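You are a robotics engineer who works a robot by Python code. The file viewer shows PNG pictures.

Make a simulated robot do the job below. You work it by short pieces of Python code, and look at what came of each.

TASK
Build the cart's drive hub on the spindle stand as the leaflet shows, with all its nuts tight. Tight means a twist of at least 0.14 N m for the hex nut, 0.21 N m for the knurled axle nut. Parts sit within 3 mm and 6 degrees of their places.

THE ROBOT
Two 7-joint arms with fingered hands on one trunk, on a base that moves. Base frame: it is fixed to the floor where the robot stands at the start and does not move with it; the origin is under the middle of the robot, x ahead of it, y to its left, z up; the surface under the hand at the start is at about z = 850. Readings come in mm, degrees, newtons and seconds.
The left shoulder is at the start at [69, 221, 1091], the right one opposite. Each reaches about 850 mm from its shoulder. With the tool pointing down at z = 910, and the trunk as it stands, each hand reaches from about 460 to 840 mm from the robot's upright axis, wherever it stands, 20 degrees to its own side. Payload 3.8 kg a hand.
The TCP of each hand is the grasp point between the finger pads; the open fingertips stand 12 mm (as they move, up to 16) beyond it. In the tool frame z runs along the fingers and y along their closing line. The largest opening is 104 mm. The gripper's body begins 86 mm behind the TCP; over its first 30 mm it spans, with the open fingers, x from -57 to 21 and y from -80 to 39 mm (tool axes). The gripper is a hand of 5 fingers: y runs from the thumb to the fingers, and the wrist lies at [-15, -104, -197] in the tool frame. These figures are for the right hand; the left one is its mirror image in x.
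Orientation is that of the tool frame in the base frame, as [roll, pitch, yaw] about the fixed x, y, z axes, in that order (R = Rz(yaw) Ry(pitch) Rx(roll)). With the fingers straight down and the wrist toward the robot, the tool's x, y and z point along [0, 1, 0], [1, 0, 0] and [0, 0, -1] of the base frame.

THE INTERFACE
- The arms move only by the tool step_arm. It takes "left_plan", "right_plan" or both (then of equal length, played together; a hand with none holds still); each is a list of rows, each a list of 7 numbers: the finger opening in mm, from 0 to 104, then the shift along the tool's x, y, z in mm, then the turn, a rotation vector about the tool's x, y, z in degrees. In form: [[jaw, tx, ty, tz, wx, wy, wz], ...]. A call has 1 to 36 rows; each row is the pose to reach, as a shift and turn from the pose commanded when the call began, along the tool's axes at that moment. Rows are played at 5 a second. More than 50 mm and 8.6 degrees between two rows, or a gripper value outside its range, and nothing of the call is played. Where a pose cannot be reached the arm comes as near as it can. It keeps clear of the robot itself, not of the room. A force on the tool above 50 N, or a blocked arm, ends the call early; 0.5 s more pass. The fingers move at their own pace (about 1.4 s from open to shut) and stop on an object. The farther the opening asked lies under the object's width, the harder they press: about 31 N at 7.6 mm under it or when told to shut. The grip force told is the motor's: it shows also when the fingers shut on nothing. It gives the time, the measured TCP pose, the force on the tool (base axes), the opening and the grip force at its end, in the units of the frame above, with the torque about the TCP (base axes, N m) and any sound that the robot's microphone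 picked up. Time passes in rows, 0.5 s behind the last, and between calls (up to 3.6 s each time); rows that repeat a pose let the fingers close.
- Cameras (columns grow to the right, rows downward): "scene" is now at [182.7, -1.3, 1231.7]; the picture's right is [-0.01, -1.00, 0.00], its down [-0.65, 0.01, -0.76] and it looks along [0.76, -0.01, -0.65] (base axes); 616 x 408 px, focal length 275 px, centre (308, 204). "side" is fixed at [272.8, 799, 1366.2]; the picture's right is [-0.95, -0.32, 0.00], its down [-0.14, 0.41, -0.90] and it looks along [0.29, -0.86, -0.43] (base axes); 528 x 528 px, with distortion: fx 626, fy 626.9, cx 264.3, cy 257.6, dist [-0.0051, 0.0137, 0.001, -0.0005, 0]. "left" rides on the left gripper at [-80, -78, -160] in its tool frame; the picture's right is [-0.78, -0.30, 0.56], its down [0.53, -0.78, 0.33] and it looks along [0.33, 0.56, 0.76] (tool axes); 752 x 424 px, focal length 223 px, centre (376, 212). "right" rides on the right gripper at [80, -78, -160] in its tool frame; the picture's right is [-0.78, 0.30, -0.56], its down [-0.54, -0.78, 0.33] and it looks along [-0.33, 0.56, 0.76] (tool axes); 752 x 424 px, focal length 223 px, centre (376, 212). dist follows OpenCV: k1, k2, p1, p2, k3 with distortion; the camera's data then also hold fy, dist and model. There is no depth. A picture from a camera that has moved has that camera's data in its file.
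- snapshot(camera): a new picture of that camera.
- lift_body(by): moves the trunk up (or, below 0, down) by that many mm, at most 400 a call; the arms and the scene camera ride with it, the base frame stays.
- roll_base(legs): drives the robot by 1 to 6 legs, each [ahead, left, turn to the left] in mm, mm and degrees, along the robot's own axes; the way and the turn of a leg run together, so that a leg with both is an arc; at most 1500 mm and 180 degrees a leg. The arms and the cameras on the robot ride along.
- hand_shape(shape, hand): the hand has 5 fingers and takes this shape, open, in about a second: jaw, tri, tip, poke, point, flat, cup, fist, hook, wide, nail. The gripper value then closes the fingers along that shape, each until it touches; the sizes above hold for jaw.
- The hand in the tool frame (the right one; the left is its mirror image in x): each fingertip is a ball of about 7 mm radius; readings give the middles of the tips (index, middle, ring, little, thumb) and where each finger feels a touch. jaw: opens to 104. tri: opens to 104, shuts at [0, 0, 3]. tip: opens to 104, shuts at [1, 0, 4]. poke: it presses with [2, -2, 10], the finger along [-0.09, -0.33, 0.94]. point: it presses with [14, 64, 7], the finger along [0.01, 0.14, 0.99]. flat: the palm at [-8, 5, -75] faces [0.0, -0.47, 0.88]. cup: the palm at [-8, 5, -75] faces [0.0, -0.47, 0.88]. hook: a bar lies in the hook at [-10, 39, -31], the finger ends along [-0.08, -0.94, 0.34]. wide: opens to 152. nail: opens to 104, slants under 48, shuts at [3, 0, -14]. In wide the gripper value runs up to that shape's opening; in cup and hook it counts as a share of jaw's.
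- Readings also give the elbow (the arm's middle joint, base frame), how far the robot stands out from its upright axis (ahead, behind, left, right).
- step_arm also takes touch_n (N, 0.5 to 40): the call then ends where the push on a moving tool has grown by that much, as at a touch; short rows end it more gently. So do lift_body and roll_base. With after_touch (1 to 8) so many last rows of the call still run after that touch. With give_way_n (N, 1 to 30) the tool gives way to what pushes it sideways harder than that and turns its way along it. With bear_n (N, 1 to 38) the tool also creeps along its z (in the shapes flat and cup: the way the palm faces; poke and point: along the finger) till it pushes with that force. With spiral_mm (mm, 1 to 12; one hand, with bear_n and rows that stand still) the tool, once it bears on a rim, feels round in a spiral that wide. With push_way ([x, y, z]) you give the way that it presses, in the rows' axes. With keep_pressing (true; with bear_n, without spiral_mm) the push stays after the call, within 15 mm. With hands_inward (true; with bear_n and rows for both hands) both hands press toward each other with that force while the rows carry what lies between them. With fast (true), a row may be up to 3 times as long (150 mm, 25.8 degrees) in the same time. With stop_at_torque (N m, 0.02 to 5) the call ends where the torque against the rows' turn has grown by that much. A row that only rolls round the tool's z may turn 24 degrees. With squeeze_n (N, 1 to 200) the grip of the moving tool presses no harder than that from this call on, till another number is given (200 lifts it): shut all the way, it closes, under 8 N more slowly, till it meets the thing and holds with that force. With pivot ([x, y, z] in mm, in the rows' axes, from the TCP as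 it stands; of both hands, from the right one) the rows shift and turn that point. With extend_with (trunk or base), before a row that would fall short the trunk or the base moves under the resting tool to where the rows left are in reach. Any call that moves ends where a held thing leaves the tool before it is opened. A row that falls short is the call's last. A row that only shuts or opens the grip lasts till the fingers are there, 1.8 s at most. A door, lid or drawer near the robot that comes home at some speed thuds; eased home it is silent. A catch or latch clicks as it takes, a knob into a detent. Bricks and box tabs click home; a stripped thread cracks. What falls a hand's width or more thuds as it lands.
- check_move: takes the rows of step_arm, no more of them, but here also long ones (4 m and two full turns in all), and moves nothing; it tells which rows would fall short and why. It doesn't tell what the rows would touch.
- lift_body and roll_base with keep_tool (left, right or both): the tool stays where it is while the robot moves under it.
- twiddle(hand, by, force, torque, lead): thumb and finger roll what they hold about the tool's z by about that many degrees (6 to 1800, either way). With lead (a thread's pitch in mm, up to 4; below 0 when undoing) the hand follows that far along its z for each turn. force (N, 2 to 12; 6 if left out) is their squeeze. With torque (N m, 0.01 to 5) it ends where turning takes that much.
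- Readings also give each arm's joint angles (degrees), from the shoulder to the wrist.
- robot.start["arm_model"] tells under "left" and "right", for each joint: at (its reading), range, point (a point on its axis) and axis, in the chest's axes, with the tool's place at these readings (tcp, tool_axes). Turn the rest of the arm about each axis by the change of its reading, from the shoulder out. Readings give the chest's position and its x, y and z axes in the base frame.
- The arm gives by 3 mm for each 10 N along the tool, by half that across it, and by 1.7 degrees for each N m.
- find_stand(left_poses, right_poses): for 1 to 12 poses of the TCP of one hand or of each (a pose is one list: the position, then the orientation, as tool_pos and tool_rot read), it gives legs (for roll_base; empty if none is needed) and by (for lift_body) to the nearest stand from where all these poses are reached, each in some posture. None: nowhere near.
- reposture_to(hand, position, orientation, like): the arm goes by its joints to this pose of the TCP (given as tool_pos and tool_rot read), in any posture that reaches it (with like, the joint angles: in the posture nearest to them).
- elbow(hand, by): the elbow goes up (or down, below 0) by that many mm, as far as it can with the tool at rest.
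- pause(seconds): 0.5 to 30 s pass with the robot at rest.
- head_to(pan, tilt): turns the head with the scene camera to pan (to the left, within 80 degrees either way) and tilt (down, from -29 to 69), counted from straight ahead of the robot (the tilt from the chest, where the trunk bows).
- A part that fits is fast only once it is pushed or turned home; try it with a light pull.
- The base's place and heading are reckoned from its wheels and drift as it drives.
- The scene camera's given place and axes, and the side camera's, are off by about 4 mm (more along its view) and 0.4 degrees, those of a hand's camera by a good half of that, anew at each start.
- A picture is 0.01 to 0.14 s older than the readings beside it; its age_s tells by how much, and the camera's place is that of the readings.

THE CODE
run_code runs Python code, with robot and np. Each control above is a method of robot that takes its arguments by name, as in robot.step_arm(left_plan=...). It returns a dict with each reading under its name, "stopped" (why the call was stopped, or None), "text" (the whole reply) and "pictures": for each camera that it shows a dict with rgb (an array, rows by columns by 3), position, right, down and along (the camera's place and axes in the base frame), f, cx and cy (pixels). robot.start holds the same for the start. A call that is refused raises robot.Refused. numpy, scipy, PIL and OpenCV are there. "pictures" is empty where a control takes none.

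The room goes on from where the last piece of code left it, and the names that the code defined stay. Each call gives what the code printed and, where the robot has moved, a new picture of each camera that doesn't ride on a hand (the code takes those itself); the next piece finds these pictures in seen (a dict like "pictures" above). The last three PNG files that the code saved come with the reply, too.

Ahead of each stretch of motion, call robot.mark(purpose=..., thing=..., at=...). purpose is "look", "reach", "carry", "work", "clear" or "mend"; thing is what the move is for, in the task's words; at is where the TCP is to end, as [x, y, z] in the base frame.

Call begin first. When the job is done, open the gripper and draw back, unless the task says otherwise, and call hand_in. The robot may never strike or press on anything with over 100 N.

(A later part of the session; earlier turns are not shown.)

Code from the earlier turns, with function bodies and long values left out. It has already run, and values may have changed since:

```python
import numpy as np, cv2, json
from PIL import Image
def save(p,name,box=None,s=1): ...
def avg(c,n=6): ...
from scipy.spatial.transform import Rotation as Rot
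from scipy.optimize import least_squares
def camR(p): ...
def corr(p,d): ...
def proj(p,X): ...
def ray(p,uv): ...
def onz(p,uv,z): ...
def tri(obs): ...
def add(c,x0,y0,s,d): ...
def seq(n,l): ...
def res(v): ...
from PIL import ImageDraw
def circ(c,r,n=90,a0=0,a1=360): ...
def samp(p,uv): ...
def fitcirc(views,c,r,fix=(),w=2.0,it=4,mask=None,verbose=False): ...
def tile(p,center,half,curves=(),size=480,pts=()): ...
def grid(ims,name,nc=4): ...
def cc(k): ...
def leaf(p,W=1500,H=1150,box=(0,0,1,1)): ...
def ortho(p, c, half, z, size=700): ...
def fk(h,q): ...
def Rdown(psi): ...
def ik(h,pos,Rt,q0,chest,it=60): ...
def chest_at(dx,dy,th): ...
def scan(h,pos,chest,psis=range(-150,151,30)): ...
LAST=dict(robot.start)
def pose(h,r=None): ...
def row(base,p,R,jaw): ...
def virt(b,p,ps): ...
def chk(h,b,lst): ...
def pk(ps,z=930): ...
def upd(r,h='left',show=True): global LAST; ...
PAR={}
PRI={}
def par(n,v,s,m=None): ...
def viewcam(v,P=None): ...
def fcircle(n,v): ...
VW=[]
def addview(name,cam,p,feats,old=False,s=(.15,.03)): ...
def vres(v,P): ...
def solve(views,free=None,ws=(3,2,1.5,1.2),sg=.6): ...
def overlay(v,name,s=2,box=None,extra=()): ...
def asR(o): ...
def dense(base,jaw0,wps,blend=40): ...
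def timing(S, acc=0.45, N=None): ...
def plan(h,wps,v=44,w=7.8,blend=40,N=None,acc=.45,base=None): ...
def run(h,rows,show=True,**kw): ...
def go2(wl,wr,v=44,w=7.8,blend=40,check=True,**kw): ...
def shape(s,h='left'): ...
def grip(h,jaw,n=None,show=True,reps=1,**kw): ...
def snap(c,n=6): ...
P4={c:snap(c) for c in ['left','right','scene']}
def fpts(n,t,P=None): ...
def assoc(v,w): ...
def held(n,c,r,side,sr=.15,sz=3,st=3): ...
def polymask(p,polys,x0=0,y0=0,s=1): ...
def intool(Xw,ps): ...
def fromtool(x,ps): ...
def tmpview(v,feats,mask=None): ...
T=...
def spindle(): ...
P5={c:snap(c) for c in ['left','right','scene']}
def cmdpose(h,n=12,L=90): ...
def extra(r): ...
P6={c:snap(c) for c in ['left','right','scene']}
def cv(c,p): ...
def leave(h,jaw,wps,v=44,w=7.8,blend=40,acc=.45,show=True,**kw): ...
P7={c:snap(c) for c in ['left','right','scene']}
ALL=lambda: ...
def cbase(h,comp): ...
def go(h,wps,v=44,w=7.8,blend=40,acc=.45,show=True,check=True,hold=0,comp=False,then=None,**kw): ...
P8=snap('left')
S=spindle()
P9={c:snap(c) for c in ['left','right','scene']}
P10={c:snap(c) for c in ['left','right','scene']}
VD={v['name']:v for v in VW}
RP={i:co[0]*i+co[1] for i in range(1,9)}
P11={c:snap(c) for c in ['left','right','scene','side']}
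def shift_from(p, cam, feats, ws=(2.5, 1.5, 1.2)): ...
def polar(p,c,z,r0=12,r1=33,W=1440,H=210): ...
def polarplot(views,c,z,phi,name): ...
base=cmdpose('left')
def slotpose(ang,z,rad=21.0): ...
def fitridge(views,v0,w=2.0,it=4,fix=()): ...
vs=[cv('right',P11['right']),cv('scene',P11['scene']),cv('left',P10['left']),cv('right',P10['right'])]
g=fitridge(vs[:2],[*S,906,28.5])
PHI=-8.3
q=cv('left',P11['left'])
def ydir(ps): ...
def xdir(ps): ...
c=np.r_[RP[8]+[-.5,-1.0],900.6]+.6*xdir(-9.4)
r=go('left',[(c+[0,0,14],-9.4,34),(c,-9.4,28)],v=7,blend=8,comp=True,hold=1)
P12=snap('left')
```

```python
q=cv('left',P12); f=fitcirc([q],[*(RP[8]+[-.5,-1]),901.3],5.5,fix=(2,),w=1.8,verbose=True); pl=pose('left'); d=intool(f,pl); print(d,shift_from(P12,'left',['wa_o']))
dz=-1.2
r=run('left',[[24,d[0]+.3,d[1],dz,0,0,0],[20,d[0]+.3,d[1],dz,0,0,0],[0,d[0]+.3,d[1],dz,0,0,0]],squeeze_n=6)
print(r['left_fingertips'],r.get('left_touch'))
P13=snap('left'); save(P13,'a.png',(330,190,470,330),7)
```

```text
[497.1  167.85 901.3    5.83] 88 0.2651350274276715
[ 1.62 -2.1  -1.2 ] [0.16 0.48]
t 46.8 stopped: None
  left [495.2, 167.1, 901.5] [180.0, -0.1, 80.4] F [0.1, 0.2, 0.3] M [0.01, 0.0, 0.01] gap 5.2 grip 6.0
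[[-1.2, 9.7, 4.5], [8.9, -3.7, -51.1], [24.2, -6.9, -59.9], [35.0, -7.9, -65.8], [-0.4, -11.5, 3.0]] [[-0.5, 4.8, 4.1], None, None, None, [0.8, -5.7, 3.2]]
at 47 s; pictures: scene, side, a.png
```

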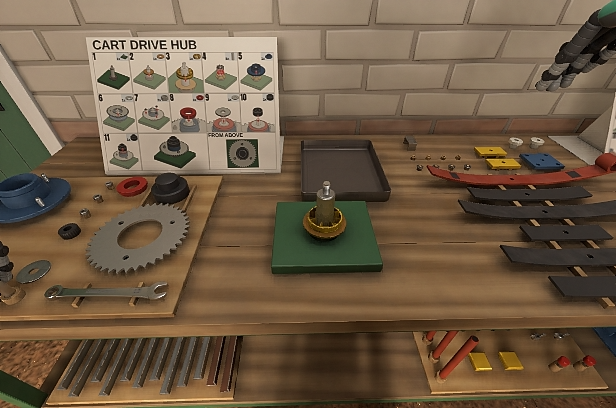

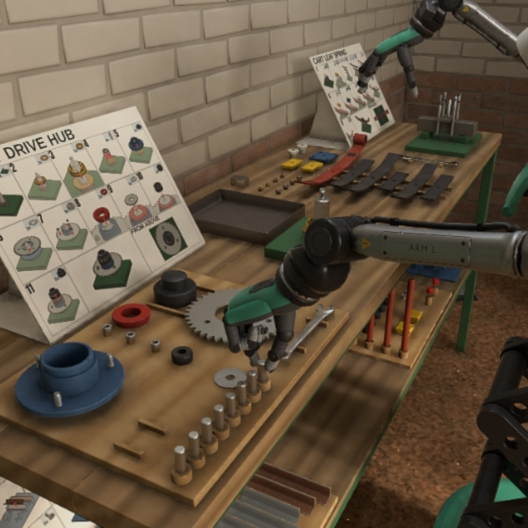

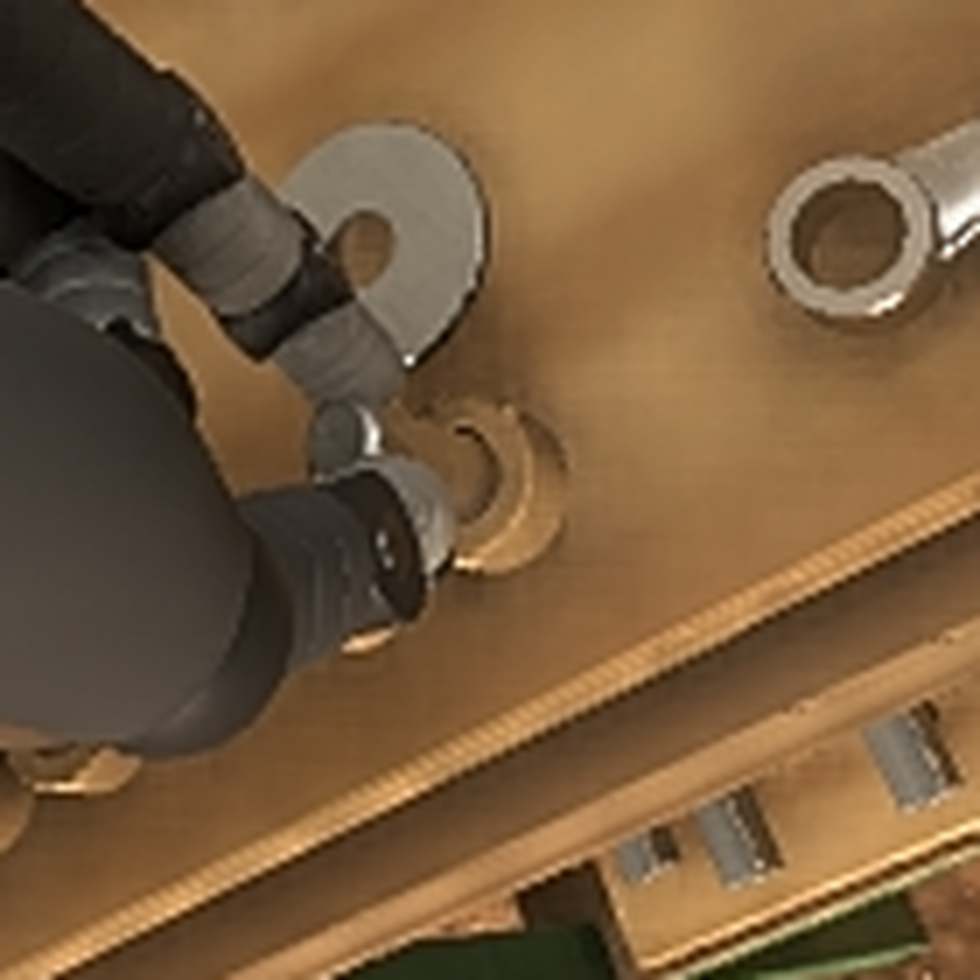

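```python
def camtool(ps,key):
    t=[];Rr=[]
    for p in ps:
        t.append(p[key][1].T@(p['position']-p[key][0])); Rr.append(p[key][1].T@camR(p))
    return np.mean(t,0),Rot.from_matrix(np.array(Rr)).mean().as_matrix(),np.std(t,0)
CT={'left':camtool([P4['left'],P5['left'],P6['left'],P7['left'],P8,P9['left'],P10['left'],P11['left'],P12,P13],'pl'),'right':camtool([P4['right'],P5['right'],P6['right'],P7['right'],P9['right'],P10['right'],P11['right']],'pr')}
print(CT)
def reg(cam,p,feats,s=(.8,.15),mask=None,ws=(3,2,1.3),say=True):
    v=dict(name='tmp',cam=cam,p=p,old=False,feats=list(feats),mask=mask); par('etmp',np.zeros(6),[s[0]]*3+[s[1]]*3)
    sd=solve([v],['etmp'],ws=ws); q=viewcam(v); e=PAR['etmp'].copy(); r=vres(v,PAR); PAR['etmp'][:]=0
    if cam in CT:
        pn=corr(p,e); R=camR(pn)@CT[cam][1].T; q['tool']=(pn['position']-R@CT[cam][0],R)
    if say: print(' reg',cam,e,len(r),round(float(np.median(abs(r))),2), q['tool'][0] if 'tool' in q else '')
    return q
STF=['plate','bw_o','sh']
def slotp(ang,z,rad=21.1,off=(0,0)):
    ps=ang-90; return np.array([S[0],S[1],z])+rad*ydir(ang)-off[0]*xdir(ps)-off[1]*ydir(ps)
def carry_roller(ang,zh,over=False):
    p0=pose('left')[0]; ps=ang-90; ps0=-9.4; j=0
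    f=lambda u: ps0+(ps-ps0)*u
    mid=slotp(ang,1035,28); mid=mid+(p0-mid)*[.35,.35,0]
    wps=[([p0[0],p0[1],965],f(.03),j,40),(mid,f(.7),j,90),(slotp(ang,1035,28),ps,j,25),(slotp(ang,990,27),ps,j,10),(slotp(ang,zh,23.5),ps,j)] if over else \
        [([p0[0],p0[1],965],f(.03),j,40),(slotp(ang,1010,40)+[0,60,0],f(.9),j,60),(slotp(ang,zh+22,27),ps,j,15),(slotp(ang,zh,23.5),ps,j)]
    robot.mark(purpose='carry',thing='roller to its pocket in the cage',at=list(slotp(ang,zh)))
    return go('left',wps,acc=.4)
ang=PHI+135
r=carry_roller(ang,954); print(r['left_fingertips'],r.get('left_touch'))
def rollcurves(top,bot):
    return [circ(top,5.9,30),circ(bot,5.9,30)]
def lookroller(ang,name='a.png',off=(.1,-.45,0),L=39.2):
    global Q
    Q={c:reg(c,snap(c),STF) for c in ['left','right','scene']}; tp=Q['left']['tool']
    top=fromtool(off,tp); bot=fromtool(np.array(off)+[0,0,L],tp); d=bot-slotp(ang,0); print('bottom',bot,'radial/tang error',d@ydir(ang),d@xdir(ang))
    divs=[np.array([[*S,906.2]])+np.linspace(18,27.5,12)[:,None]*ydir(PHI+22.5+45*k) for k in range(8)]
    grid([tile(Q[c],(bot+top)/2-[0,0,10],45,rollcurves(top,bot)+[np.concatenate(divs),circ([*S,955.5],14.85,50)],640) for c in Q],name)
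    return top,bot
top,bot=lookroller(ang)
```

```text
{'left': (array([ -80.35,  -77.66, -159.51]), array([[-0.78,  0.54,  0.33],
       [-0.3 , -0.78,  0.56],
       [ 0.56,  0.33,  0.76]]), array([0.81, 0.89, 0.85])), 'right': (array([  79.46,  -78.07, -159.24]), array([[-0.78, -0.54, -0.33],
       [ 0.3 , -0.78,  0.56],
       [-0.56,  0.33,  0.76]]), array([0.53, 0.19, 0.67]))}
  meas-cmd [-1.75 -0.55 -0.84]
t 50.3 stopped: None
  left [523.1, -288.3, 954.0] [179.9, -0.2, 126.6] F [0.1, -0.1, -0.7] M [0.01, -0.02, 0.03] gap 4.9 grip 6.0
[[-1.2, 9.7, 4.5], [8.2, -1.9, -59.4], [25.1, -4.4, -66.5], [37.5, -4.9, -70.9], [-0.4, -11.5, 3.0]] [[0.1, 5.3, 4.1], None, None, None, [1.1, -5.1, 3.8]]
 reg left [ 0.24  1.05 -1.6  -0.11  0.07 -0.12] 146 0.26 [ 523.27 -289.26  954.59]
 reg right [-0.91  0.01  0.67  0.04 -0.   -0.07] 132 0.29 [ 470.11 -604.28 1113.05]
 reg scene [-0.01  0.08  0.58  0.01  0.01  0.08] 101 0.21 
bottom [ 522.93 -289.32  915.39] radial/tang error 2.1634593572588026 0.9573608615491216
at 50 s; pictures: scene, side, a.png
```

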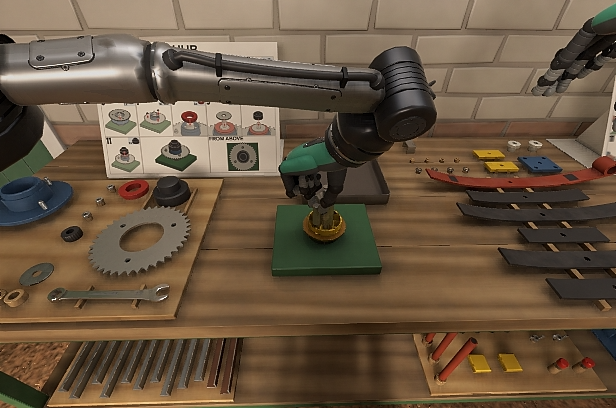

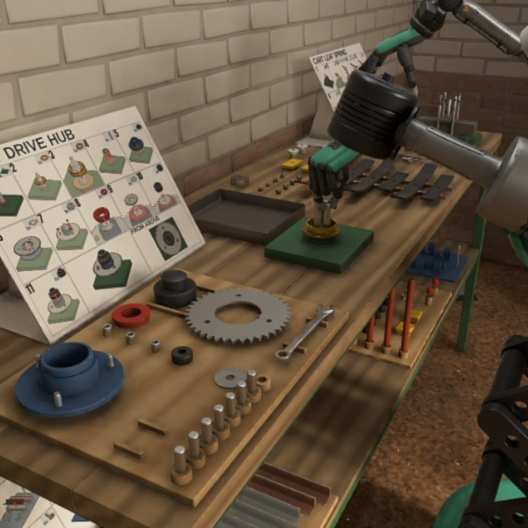

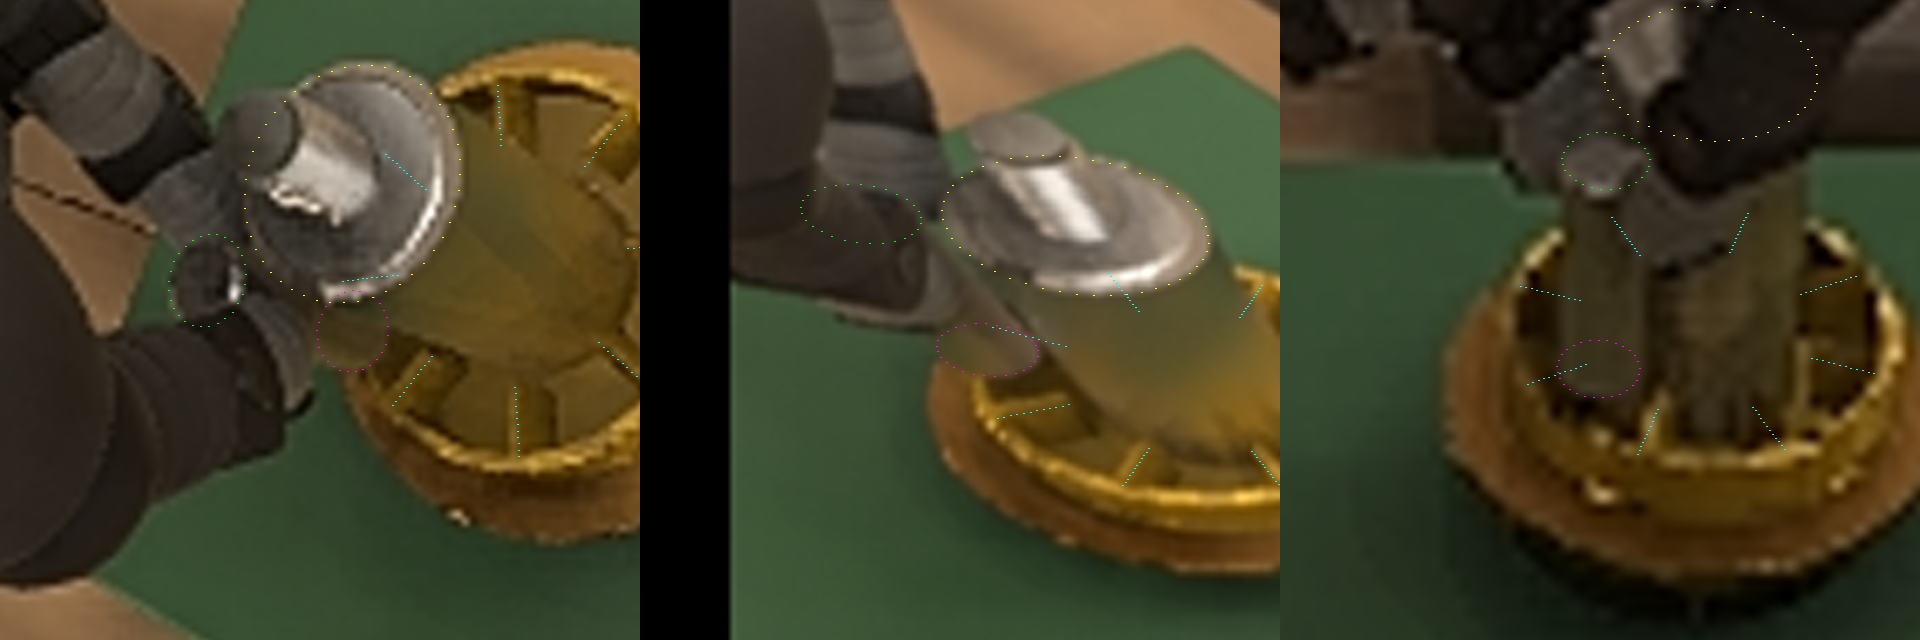

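```python
CT['left']=(np.array([-80.1,-77.8,-159.5]),CT['left'][1]); CT['right']=(np.array([79.9,-77.9,-159.4]),CT['right'][1])
def rel(h,wps,v=5,w=7.8,blend=3,acc=.45,hold=0,then=None,show=True,**kw):
    # waypoints as (shift in base axes, turn about up, jaw) from the commanded pose
    b=cmdpose(h); W=[(b[0]+np.array(x[0],float),Rot.from_euler('z',x[1],degrees=True).as_matrix()@b[1],x[2],*x[3:]) for x in wps]
    rows=plan(h,W,v,w,blend,acc=acc,base=b); rows+=[rows[-1]]*hold
    if then is not None: rows+=[[then]+rows[-1][1:]]
    r=run(h,rows,show,**kw); extra(r); return r
def insert(ang,bot,zb,rad=21.0,tn=3):
    d=slotp(ang,0,rad)-bot; d[2]=0; dz=zb-bot[2]
    robot.mark(purpose='carry',thing='roller into its pocket',at=list(slotp(ang,zb+39.2)))
    r=rel('left',[(d+[0,0,-2.5],0,0),(d+[0,0,dz],0,0)],v=4,blend=1.5,touch_n=tn); print(r['left_fingertips'][0],r['left_fingertips'][4],r.get('left_touch')); return r
r=insert(ang,bot,893.5)
top,bot=lookroller(ang)
```

```text
t 52.4 stopped: stopped in row 8 (left hand): the force on the tool changed by as much as was asked; the commanded pose now lies on the row's line, as far along as the tool got
  left [525.2, -290.5, 936.5] [-180.0, -0.2, 126.6] F [0.3, 1.1, -0.1] M [0.02, 0.0, -0.03] gap 4.9 grip 6.2
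  >> stopped in row 8 (left hand): the force on the tool changed by as much as was asked; the commanded pose now lies on the row's line, as far along as the tool got
[-1.2, 9.7, 4.5] [-0.4, -11.5, 3.0] [[-0.4, 5.0, 4.0], None, None, None, [0.7, -6.3, 2.2]]
 reg left [-1.61  0.1  -3.38 -0.15  0.01 -0.04] 149 0.35 [ 525.11 -292.16  938.5 ]
 reg right [-0.71  0.1   0.61  0.01 -0.02 -0.07] 134 0.29 [ 470.11 -604.85 1112.6 ]
 reg scene [-0.03  0.07  0.41  0.01  0.01  0.06] 108 0.29 
bottom [ 524.58 -292.2   899.3 ] radial/tang error -1.1262799264490742 1.3588783860104932
at 52 s; pictures: scene, side, a.png
```

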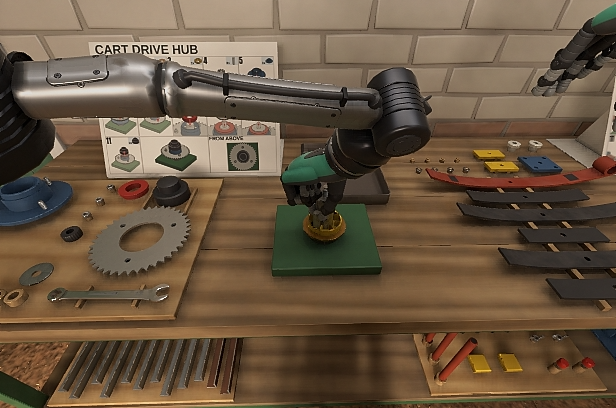

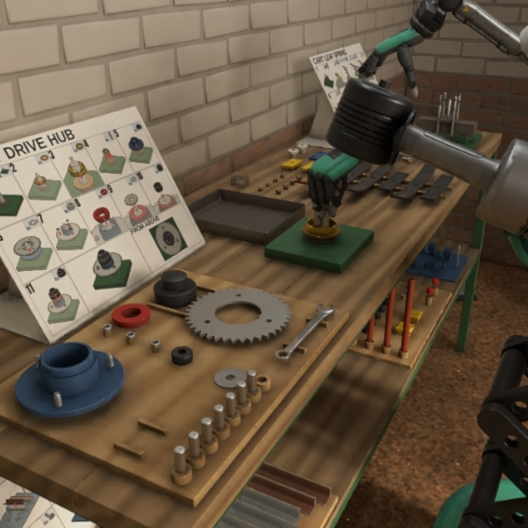

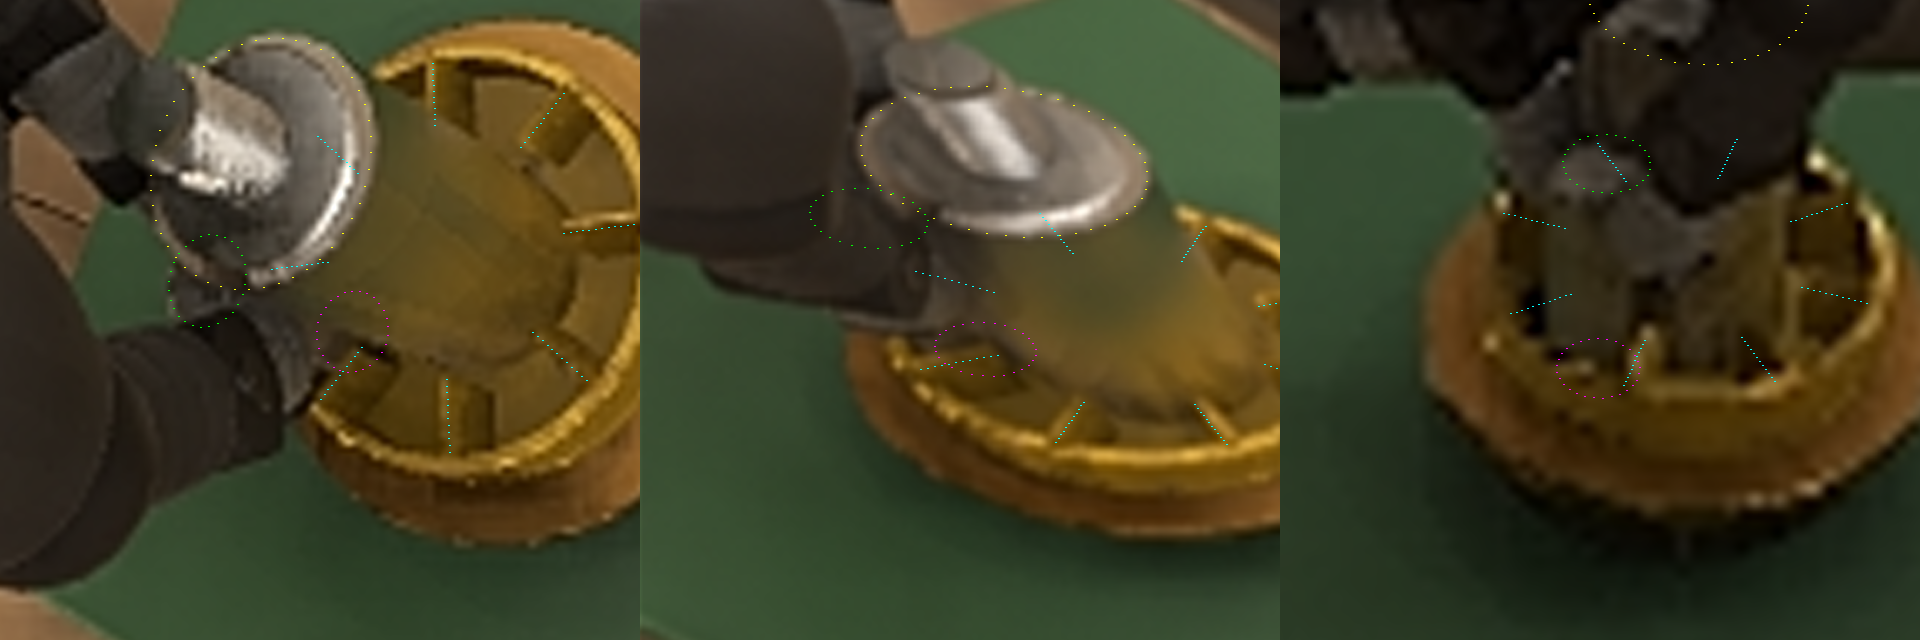

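```python
STF=['plate','bw_o']
q=reg('left',dict(P:=snap('left')),STF); print(pose('left')[0],cmdpose('left')[0])
def to_roller(i,over=False,jaw=17):
    p0,R0=pose('left'); ps=np.degrees(np.arctan2(R0[1,1],R0[0,1])); f=lambda u: ps+(-9.4-ps)*u; out=ydir(ps+90)
    c=np.r_[RP[i],919]
    robot.mark(purpose='clear',thing='roller, on to the next roller',at=list(c))
    up=p0+3*out; up[2]=1015 if over else 1000
    mid=up+(c-up)*.3; mid[2]=1020 if over else 1005
    return leave('left',jaw,[([*(p0+1.0*out)[:2],p0[2]+15],ps,jaw,8),(up,ps,jaw+3,22),(mid,f(.35),26,80),([*RP[i],960],-9.4,26,35),(c,-9.4,26)],acc=.4)
def see_roller(i):
    p=snap('left'); q=cv('left',p); f=fitcirc([q],[*RP[i],901.3],5.75,fix=(2,3),w=2.2); f=fitcirc([q],f[:3],5.75,fix=(2,3),w=1.5)
    R=camR(p)@CT['left'][1].T; t=p['position']-R@CT['left'][0]; b=cmdpose('left')
    print('roller',f[:2]-RP[i],'tool by picture',t,'reading',pose('left')[0],'cmd',b[0]); 
    return q,f,t
r=to_roller(7); q,f,t=see_roller(7)
Qs={c:cv(c,snap(c)) for c in ['right','scene']}
grid([tile(q,f[:3],30,[circ(f[:3],5.75,30)],600)]+[tile(Qs[c],[*S,925],50,[circ(slotp(ang,935),5.9,30)],600) for c in Qs],'a.png')
```

```text
reg left [-1.09  0.09 -3.26 -0.14 -0.06 -0.03] 116 0.42 [ 525.24 -292.29  938.26]
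[ 525.2 -290.5  936.5] [ 525.69 -289.96  936.56]
t 57.3 stopped: None
  left [500.6, 193.1, 918.4] [-179.8, 0.2, 80.6] F [-0.3, 0.8, 0.0] M [0.0, 0.0, -0.02] gap 24.7 grip 0.0
cmdpose residual 1.303749040073182
roller [-0.89 -0.84] tool by picture [500.9  191.82 916.63] reading [500.6 193.1 918.4] cmd [501.62 192.57 918.93]
at 57 s; pictures: scene, side, a.png
```

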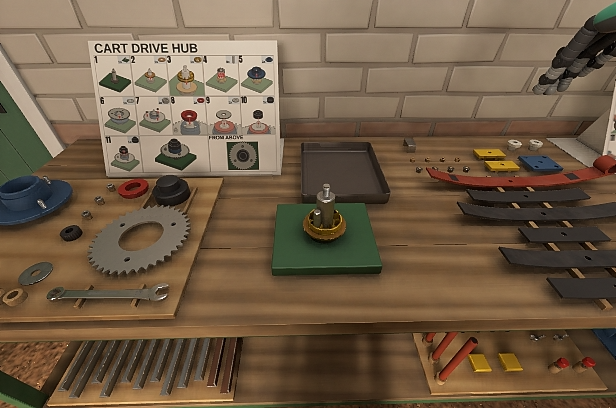

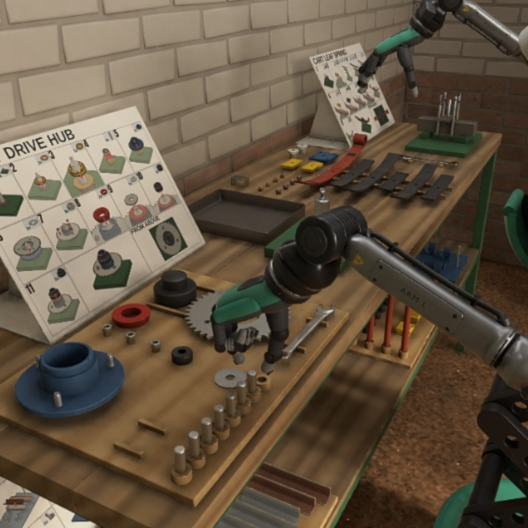

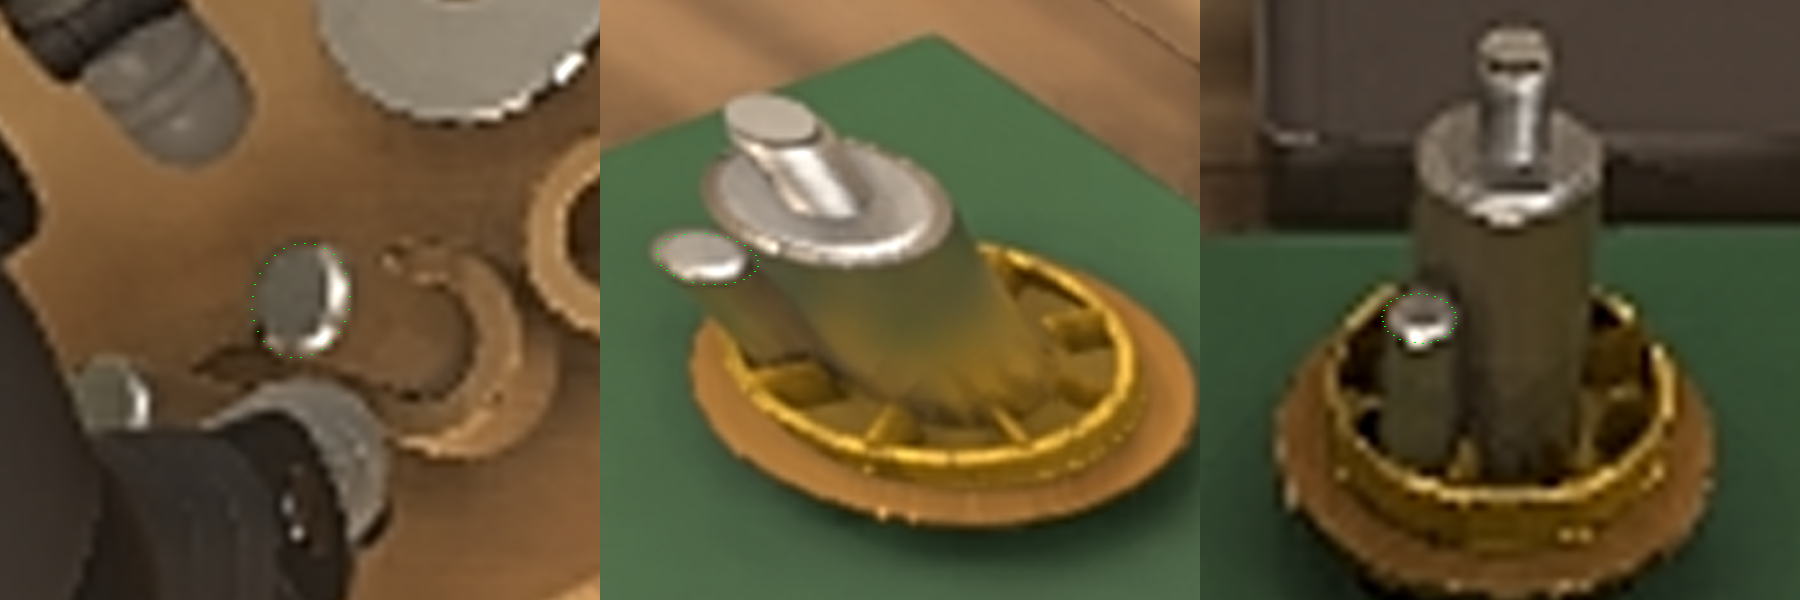

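```python
def bestpose(p,h,cmd=None):
    R=camR(p)@CT[h][1].T; t=p['position']-R@CT[h][0]; k='pl' if h=='left' else 'pr'
    ts=[t];Rs=[R];w=[1.]
    if k in p: ts.append(p[k][0]); Rs.append(p[k][1]); w.append(1.2)
    if cmd is not None: ts.append(cmd[0]); Rs.append(cmd[1]); w.append(.8)
    t=np.average(ts,0,w); R=Rot.from_matrix(np.array(Rs)).mean(w).as_matrix()
    q=dict(p); q['position']=t+R@CT[h][0]; q['right'],q['down'],q['along']=(R@CT[h][1]).T; q['best']=(t,R); return q
for v in VW+T:
    if v['cam'] in CT and 'best' not in v['p']: v['p']=bestpose(v['p'],v['cam'])
    PRI['e'+v['name']][1][:]=[.5,.5,.5,.08,.08,.08]
addview('l11','left',bestpose(P11['left'],'left'),['wa_o','wa_i','kn_o','sp_i','hA'],s=(.5,.08))
addview('l10','left',bestpose(P10['left'],'left'),['plate','bw_o'],s=(.5,.08))
v14=addview('l14','left',bestpose(P,'left'),['plate','bw_o'],s=(.5,.08))
overlay(v14,'a.png',3,(300,100,752,424))
```

```text
at 57 s; pictures: a.png
```

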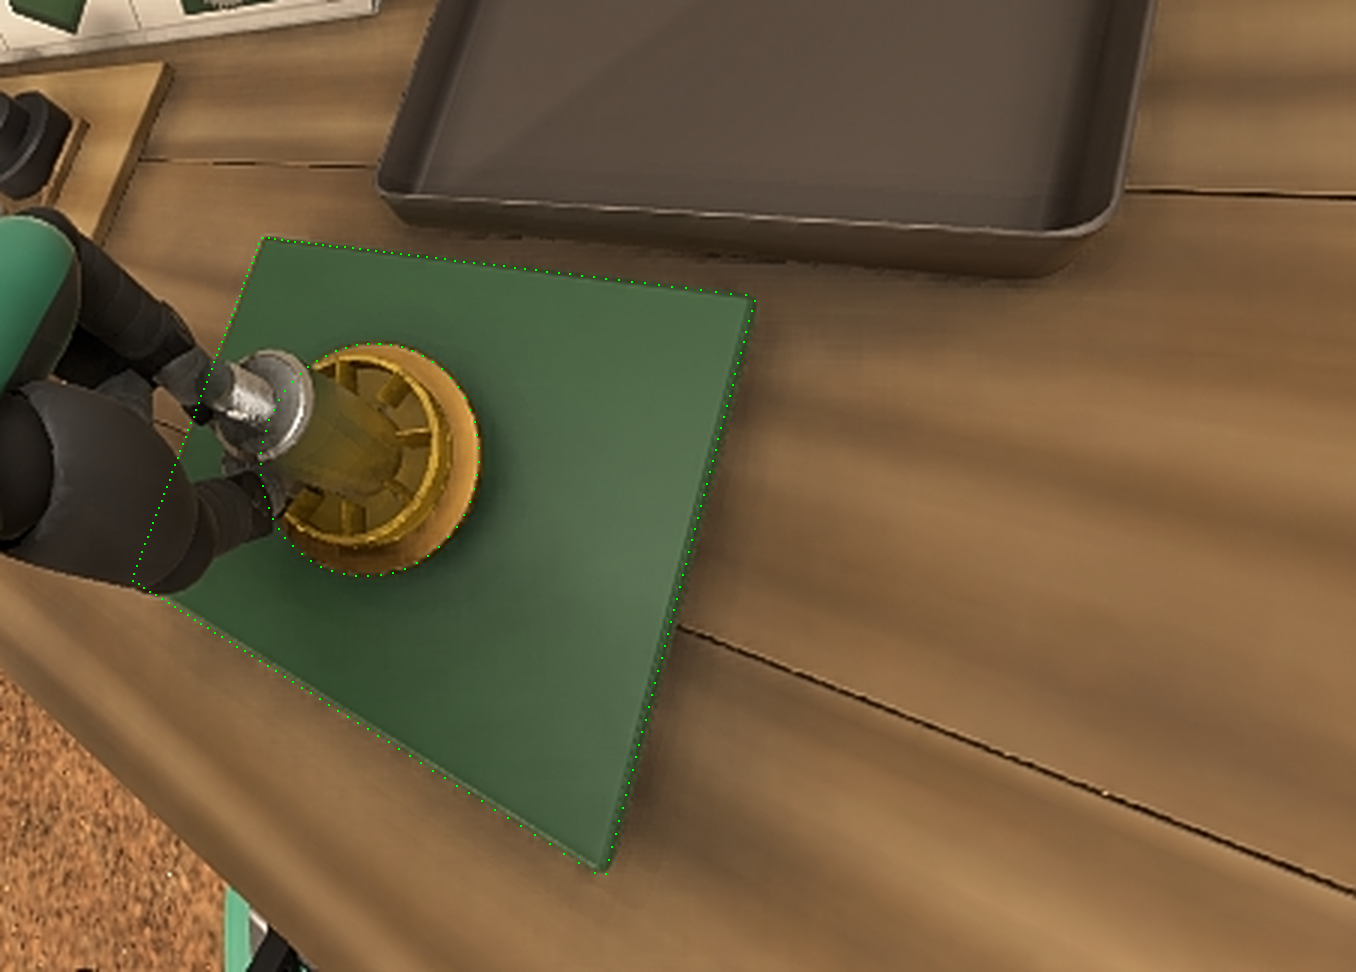

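```python
sd=solve(ALL(),ws=(2.5,1.8,1.2))
for n in ['Dleft','Dright','Dscene','odo','co','sh','plate','bw_o','cg_o','wa_o','kn_o','fl','hb_i','sp_i','h_o','h_i']: print(n,PAR[n],sd[n])
for w in VW: r=vres(w,PAR); print(w['name'],len(r),np.round(np.median(abs(r)),2),PAR['e'+w['name']])
VD={v['name']:v for v in VW}
qs=[viewcam(VD[n]) for n in ['l2','l3','l7','l8','l11']]
RO={i:fitcirc(qs,[*RP[i],901.3],5.7,w=1.6,fix=(3,),verbose=True) for i in range(1,9)}
```

```text
Dleft [ 0.35 -0.   -2.49 -0.09 -0.12  0.06] [0.58 0.48 0.67 0.06 0.06 0.05]
Dright [-1.37 -0.05  3.27 -0.1   0.21  0.08] [0.75 0.71 0.85 0.08 0.09 0.07]
Dscene [ 0.59 -1.22 -4.21 -0.16 -0.02 -0.07] [0.63 0.83 0.73 0.08 0.07 0.05]
odo [-0.64  3.49 -0.1 ] [0.56 0.78 0.06]
co [ 537.4  -306.79  889.63   29.68] [0.39 0.36 0.78 0.06]
sh [ 537.82 -306.62  955.59   14.93] [0.39 0.37 0.77 0.07]
plate [ 537.43 -306.77  873.02   -9.43   78.92   89.19] [0.4  0.36 0.79 0.07 0.11 0.1 ]
bw_o [ 537.91 -306.77  893.32   37.83] [0.41 0.38 0.89 0.14]
cg_o [582.76 224.36 874.89  27.41] [0.5  0.46 0.83 0.06]
wa_o [542.57 165.57 864.65  21.6 ] [0.47 0.43 0.81 0.05]
kn_o [623.18 144.79 874.93  14.52] [0.52 0.45 0.86 0.08]
fl [728.26 255.35 879.77  67.8 ] [0.59 0.53 0.86 0.11]
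hb_i [728.73 255.26 917.3   27.84] [0.62 0.54 0.86 0.12]
sp_i [588.96  15.33 873.62  36.41] [0.44 0.4  0.79 0.06]
h_o [ 541.   -306.1   994.31   37.79   -0.44   -0.64] [0.42 0.37 0.8  0.14 0.79 1.25]
h_i [ 540.96 -306.28  995.16   15.23   -1.24    1.22] [0.36 0.34 0.79 0.12 1.75 1.84]
sc0 441 0.2 [ 0.1  -0.03 -0.17  0.02  0.02  0.02]
si0 551 0.18 [-0.11 -0.03 -0.01  0.01 -0.01 -0.01]
l0 429 0.19 [-0.13  0.17  0.16 -0.06 -0.04 -0.  ]
r0 421 0.23 [ 0.02  0.15  0.22 -0.05  0.03 -0.03]
sc1 368 0.2 [ 0.09  0.05 -0.1  -0.01 -0.01  0.  ]
l1 340 0.22 [ 0.12 -0.03  0.18  0.02  0.03  0.  ]
r1 334 0.2 [ 0.2  -0.22 -0.04 -0.    0.04  0.07]
l2 550 0.2 [ 0.31  0.18 -0.65 -0.01  0.06  0.05]
r2 162 0.19 [-0.21  0.01 -0.13  0.03 -0.02 -0.02]
sc2 365 0.21 [-0.03 -0.02  0.   -0.01  0.   -0.02]
l3 138 0.17 [-0.19  0.05 -0.01 -0.   -0.02 -0.02]
l4 92 0.22 [ 0.46  0.1   0.09 -0.01  0.04 -0.  ]
r4 98 0.2 [-0.14  0.   -0.07  0.01 -0.02 -0.01]
sc4 272 0.17 [-0.03 -0.06  0.07  0.    0.   -0.01]
l7 182 0.21 [-0.11  0.02 -0.31  0.    0.    0.02]
r7 145 0.19 [ 0.05  0.06  0.11  0.    0.   -0.01]
sc7 155 0.2 [-0.12  0.03  0.16 -0.01 -0.01  0.01]
l8 137 0.19 [ 0.15  0.06  0.66 -0.01 -0.    0.01]
l11 160 0.12 [-0.35 -0.08  0.06  0.   -0.05 -0.03]
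l10 85 0.19 [ 0.3  -0.33  0.52  0.05  0.02 -0.01]
l14 113 0.42 [-0.54 -0.13 -0.76 -0.01 -0.05 -0.02]
[527.33 346.63 901.27   5.7 ] 396 0.39725253057397064
[523.17 321.75 900.6    5.7 ] 406 0.38261658609239035
[519.05 295.79 901.25   5.7 ] 408 0.38628838183814307
[514.59 268.86 903.06   5.7 ] 314 0.38245813091923075
[510.25 242.74 904.1    5.7 ] 303 0.32997850798086936
[506.16 217.57 904.22   5.7 ] 277 0.42073700686221843
[501.   192.49 901.46   5.7 ] 317 0.4653654113532006
[496.52 167.08 901.69   5.7 ] 269 0.49016151204664393
at 57 s; pictures: none, as the robot has not moved
```

```python
S=np.array([537.7,-306.8]); print(spindle())
def pick_roller(i,zt=901.2):
    b=cmdpose('left'); p=bestpose(snap('left'),'left',b); q=cv('left',p); t=p['best'][0]
    f=fitcirc([q],[*RP[i],901.3],5.75,fix=(2,3),w=2.2); f=fitcirc([q],f[:3],5.75,fix=(2,3),w=1.5)
    print('roller seen off by',f[:2]-RP[i],'tool',t,'cmd',b[0])
    assert np.linalg.norm(f[:2]-RP[i])<2.5
    c=np.r_[.65*f[:2]+.35*RP[i],zt]+.4*xdir(-9.4)+.4*ydir(-9.4); d=c-t; d[2]-=.5
    robot.mark(purpose='reach',thing='roller',at=list(c))
    r=rel('left',[([d[0],d[1],d[2]*.45],0,24),(d,0,20)],v=7,blend=4,then=0,squeeze_n=6)
    print(r['left_fingertips'][0],r['left_fingertips'][4],r.get('left_touch'))
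    tc=r.get('left_touch'); assert tc and tc[0] and tc[4] and 3<r['left_finger_gap']<9
    return r
def lookroller(ang,name='a.png',off=None,L=39.2):
    global Q,QP
    b=cmdpose('left'); QP={c:snap(c) for c in ['left','right','scene']}
    QP['left']=bestpose(QP['left'],'left',b); QP['right']=bestpose(QP['right'],'right')
    Q={c:reg(c,QP[c],STF,s=(.5,.08),ws=(2.2,1.5,1.2)) for c in QP}; tp=Q['left']['tool']
    if off is None:
        tc=LAST['left_touch']; ft=LAST['left_fingertips']; o0=np.array([(tc[0][0]+tc[4][0])/2*.7,(ft[0][1]+ft[4][1])/2+.4,0.])
        f=fitcirc([Q['left']],fromtool(o0,tp),5.75,fix=(2,3),w=1.5); o1=intool(f,tp); print('in hand: touch',o0,'camera',o1)
        off=(o0+o1)/2 if np.linalg.norm(o1-o0)<1.8 else o0
    top=fromtool(off,tp); bot=top-[0,0,L]; d=bot-slotp(ang,0); print('bottom',bot,'radial/tang error',d@ydir(ang),d@xdir(ang))
    divs=[np.array([[*S,906.2]])+np.linspace(18,27.5,12)[:,None]*ydir(PHI+22.5+45*k) for k in range(8)]
    grid([tile(Q[c],(bot+top)/2-[0,0,10],45,rollcurves(top,bot)+[np.concatenate(divs),circ([*S,955.5],14.85,50)],640) for c in Q],name)
    return top,bot
r=pick_roller(7)
ang=PHI+45
r=carry_roller(ang,954)
top,bot=lookroller(ang)
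```

```text
[ 537.55 -306.73]
cmdpose residual 1.303749040073182
roller seen off by [0.12 0.74] tool [500.97 192.53 917.95] cmd [501.62 192.57 918.93]
cmdpose residual 1.303749040073182
t 59.9 stopped: None
  left [501.9, 193.5, 899.7] [-179.8, 0.2, 80.7] F [-0.8, 0.3, -0.7] M [-0.01, 0.0, 0.02] gap 8.0 grip 6.1
[-0.9, 10.9, 3.8] [0.2, -11.0, 2.9] [[-0.2, 7.4, 4.1], None, None, None, [1.1, -5.0, 3.1]]
cmdpose residual 1.3342632070102134
  meas-cmd [-0.56  0.19 -1.6 ]
t 63.5 stopped: None
  left [556.3, -292.3, 954.3] [-179.6, -0.1, 36.6] F [0.6, 0.2, -0.7] M [0.01, 0.04, -0.04] gap 7.5 grip 6.0
 reg left [-0.21  0.5   0.45 -0.03 -0.04  0.01] 116 0.2 [ 556.41 -291.56  953.55]
 reg right [-0.24  0.32  0.05 -0.04 -0.02 -0.07] 95 0.27 [ 470.77 -604.23 1112.48]
 reg scene [-0.12  0.05  0.05 -0.   -0.01  0.03] 97 0.29 
in hand: touch [0.21 0.1  0.  ] camera [ 1.36  0.8  -0.  ]
bottom [ 557.31 -291.45  914.35] radial/tang error 3.7947390338355533 0.5890106858938711
at 64 s; pictures: scene, side, a.png
```

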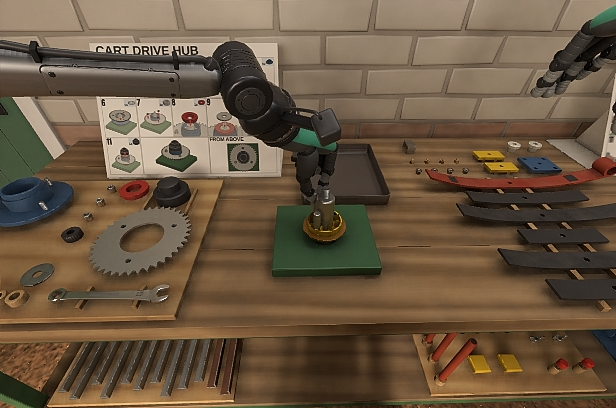

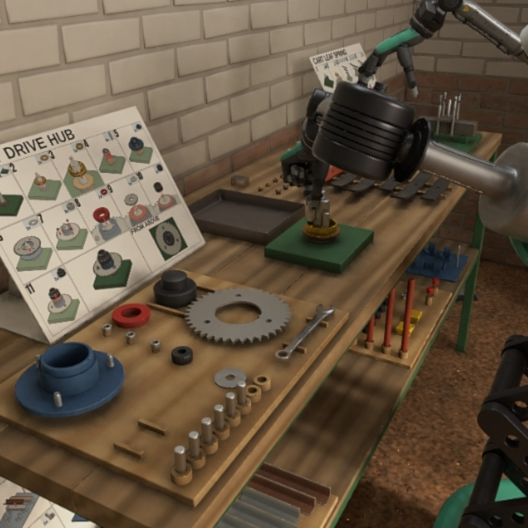

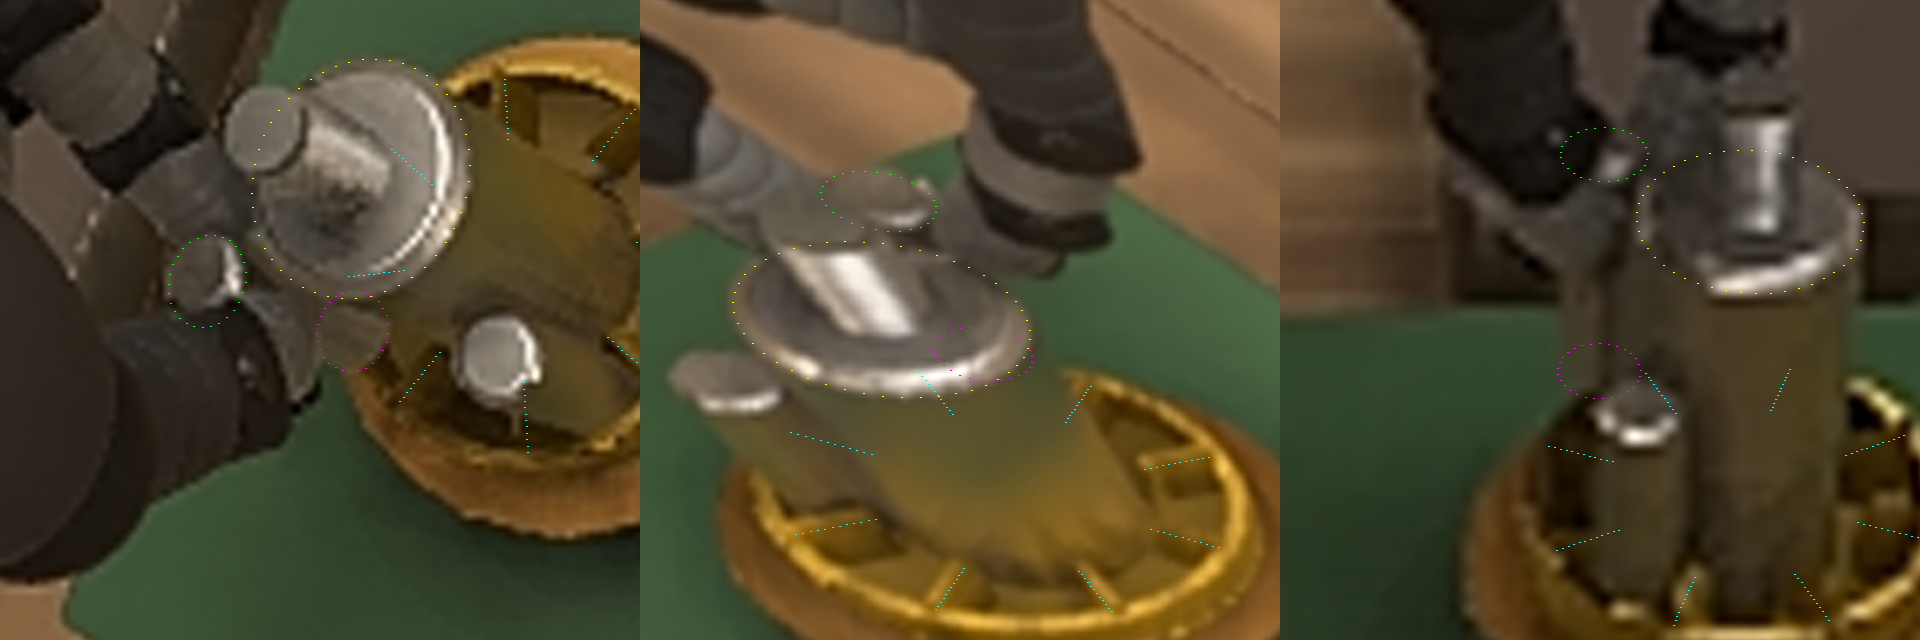

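```python
r=insert(ang,bot,892.5,rad=21.3)
z=pose('left')[0][2]; print('z',z)
assert z<938.5
def lookstand(name='a.png',extra_tiles=(),zs=935,angs=()):
    Qs={c:reg(c,snap(c),STF,s=(.5,.08),ws=(2,1.3),say=False) for c in ['right','scene']}
    divs=[np.array([[*S,906.2]])+np.linspace(18,27.5,12)[:,None]*ydir(PHI+22.5+45*k) for k in range(8)]
    cs=[np.concatenate([circ(slotp(a,zs),5.9,30) for a in angs]),np.concatenate(divs)]
    grid([tile(Qs[c],[*S,925],50,cs,700) for c in Qs]+list(extra_tiles),name); return Qs
r=to_roller(6)
Qs=lookstand(angs=[PHI+135,PHI+45])
```

```text
t 65.9 stopped: stopped in row 9 (left hand): the force on the tool changed by as much as was asked; the commanded pose now lies on the row's line, as far along as the tool got
  left [555.5, -294.9, 935.4] [-179.7, -0.1, 36.6] F [0.5, 0.2, 0.8] M [0.02, 0.03, 0.01] gap 7.4 grip 6.3
  >> stopped in row 9 (left hand): the force on the tool changed by as much as was asked; the commanded pose now lies on the row's line, as far along as the tool got
[-0.9, 10.9, 3.8] [-0.5, -11.5, 3.0] [[0.2, 5.8, 4.7], None, None, None, [0.7, -5.5, 2.8]]
z 935.4
t 70.8 stopped: None
  left [505.1, 219.9, 919.1] [-179.9, -0.1, 80.7] F [-0.3, 0.0, 0.1] M [0.03, 0.01, -0.06] gap 25.3 grip 0.0
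at 71 s; pictures: scene, side, a.png
```

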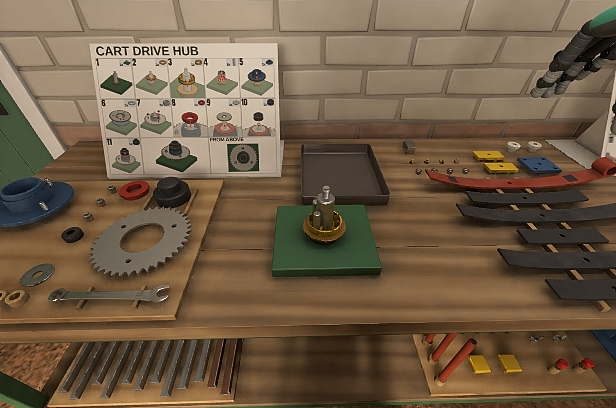

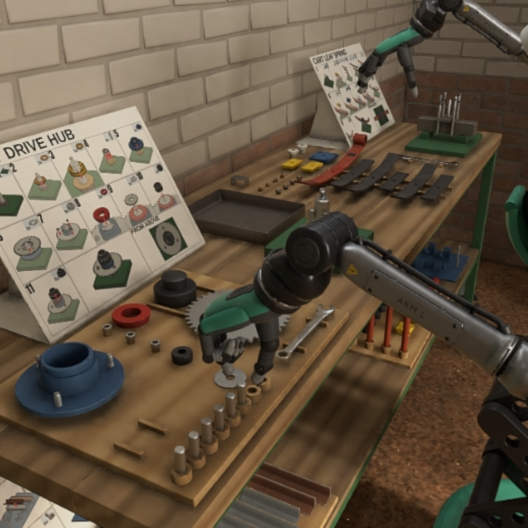

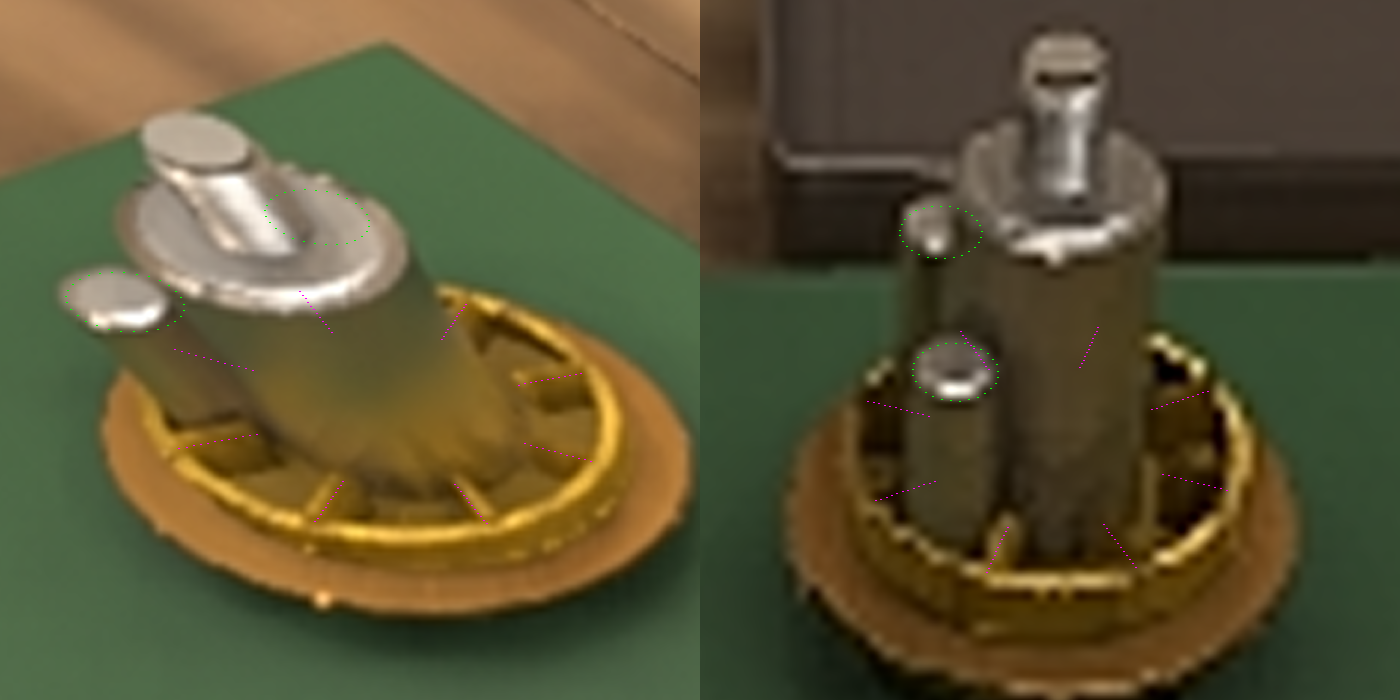

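```python
r=pick_roller(6,902.6)
ang=PHI+90
r=carry_roller(ang,979)
top,bot=lookroller(ang)
```

```text
cmdpose residual 1.3330101763482975
roller seen off by [0.68 1.21] tool [505.16 219.22 919.29] cmd [505.94 218.59 919.08]
cmdpose residual 1.3330101763482975
t 73.3 stopped: None
  left [506.6, 219.4, 901.4] [-179.9, -0.1, 80.7] F [0.6, 0.0, 0.9] M [0.0, 0.01, 0.0] gap 7.8 grip 5.7
[-0.7, 11.9, 4.7] [0.7, -10.4, 3.0] [[0.2, 7.4, 4.4], None, None, None, [0.6, -4.5, 3.5]]
  meas-cmd [-0.06  0.78 -1.24]
t 77.0 stopped: None
  left [542.2, -286.1, 977.6] [-179.8, 0.1, 81.9] F [0.6, 0.4, 0.2] M [-0.01, 0.01, 0.0] gap 7.3 grip 6.3
cmdpose residual 1.64858471560704
 reg left [-0.54 -0.02 -0.29  0.   -0.05 -0.  ] 115 0.24 [ 541.77 -285.1   978.2 ]
 reg right [ 0.06  0.05  0.14  0.    0.01 -0.01] 96 0.21 [ 469.87 -604.23 1113.39]
 reg scene [-0.02 -0.02  0.14  0.01  0.    0.02] 95 0.27 
in hand: touch [0.  0.6 0. ] camera [-0.03  1.8  -0.  ]
bottom [ 542.95 -285.28  939.  ] radial/tang error 0.9499240933846503 -2.089110752950061
at 77 s; pictures: scene, side, a.png
```

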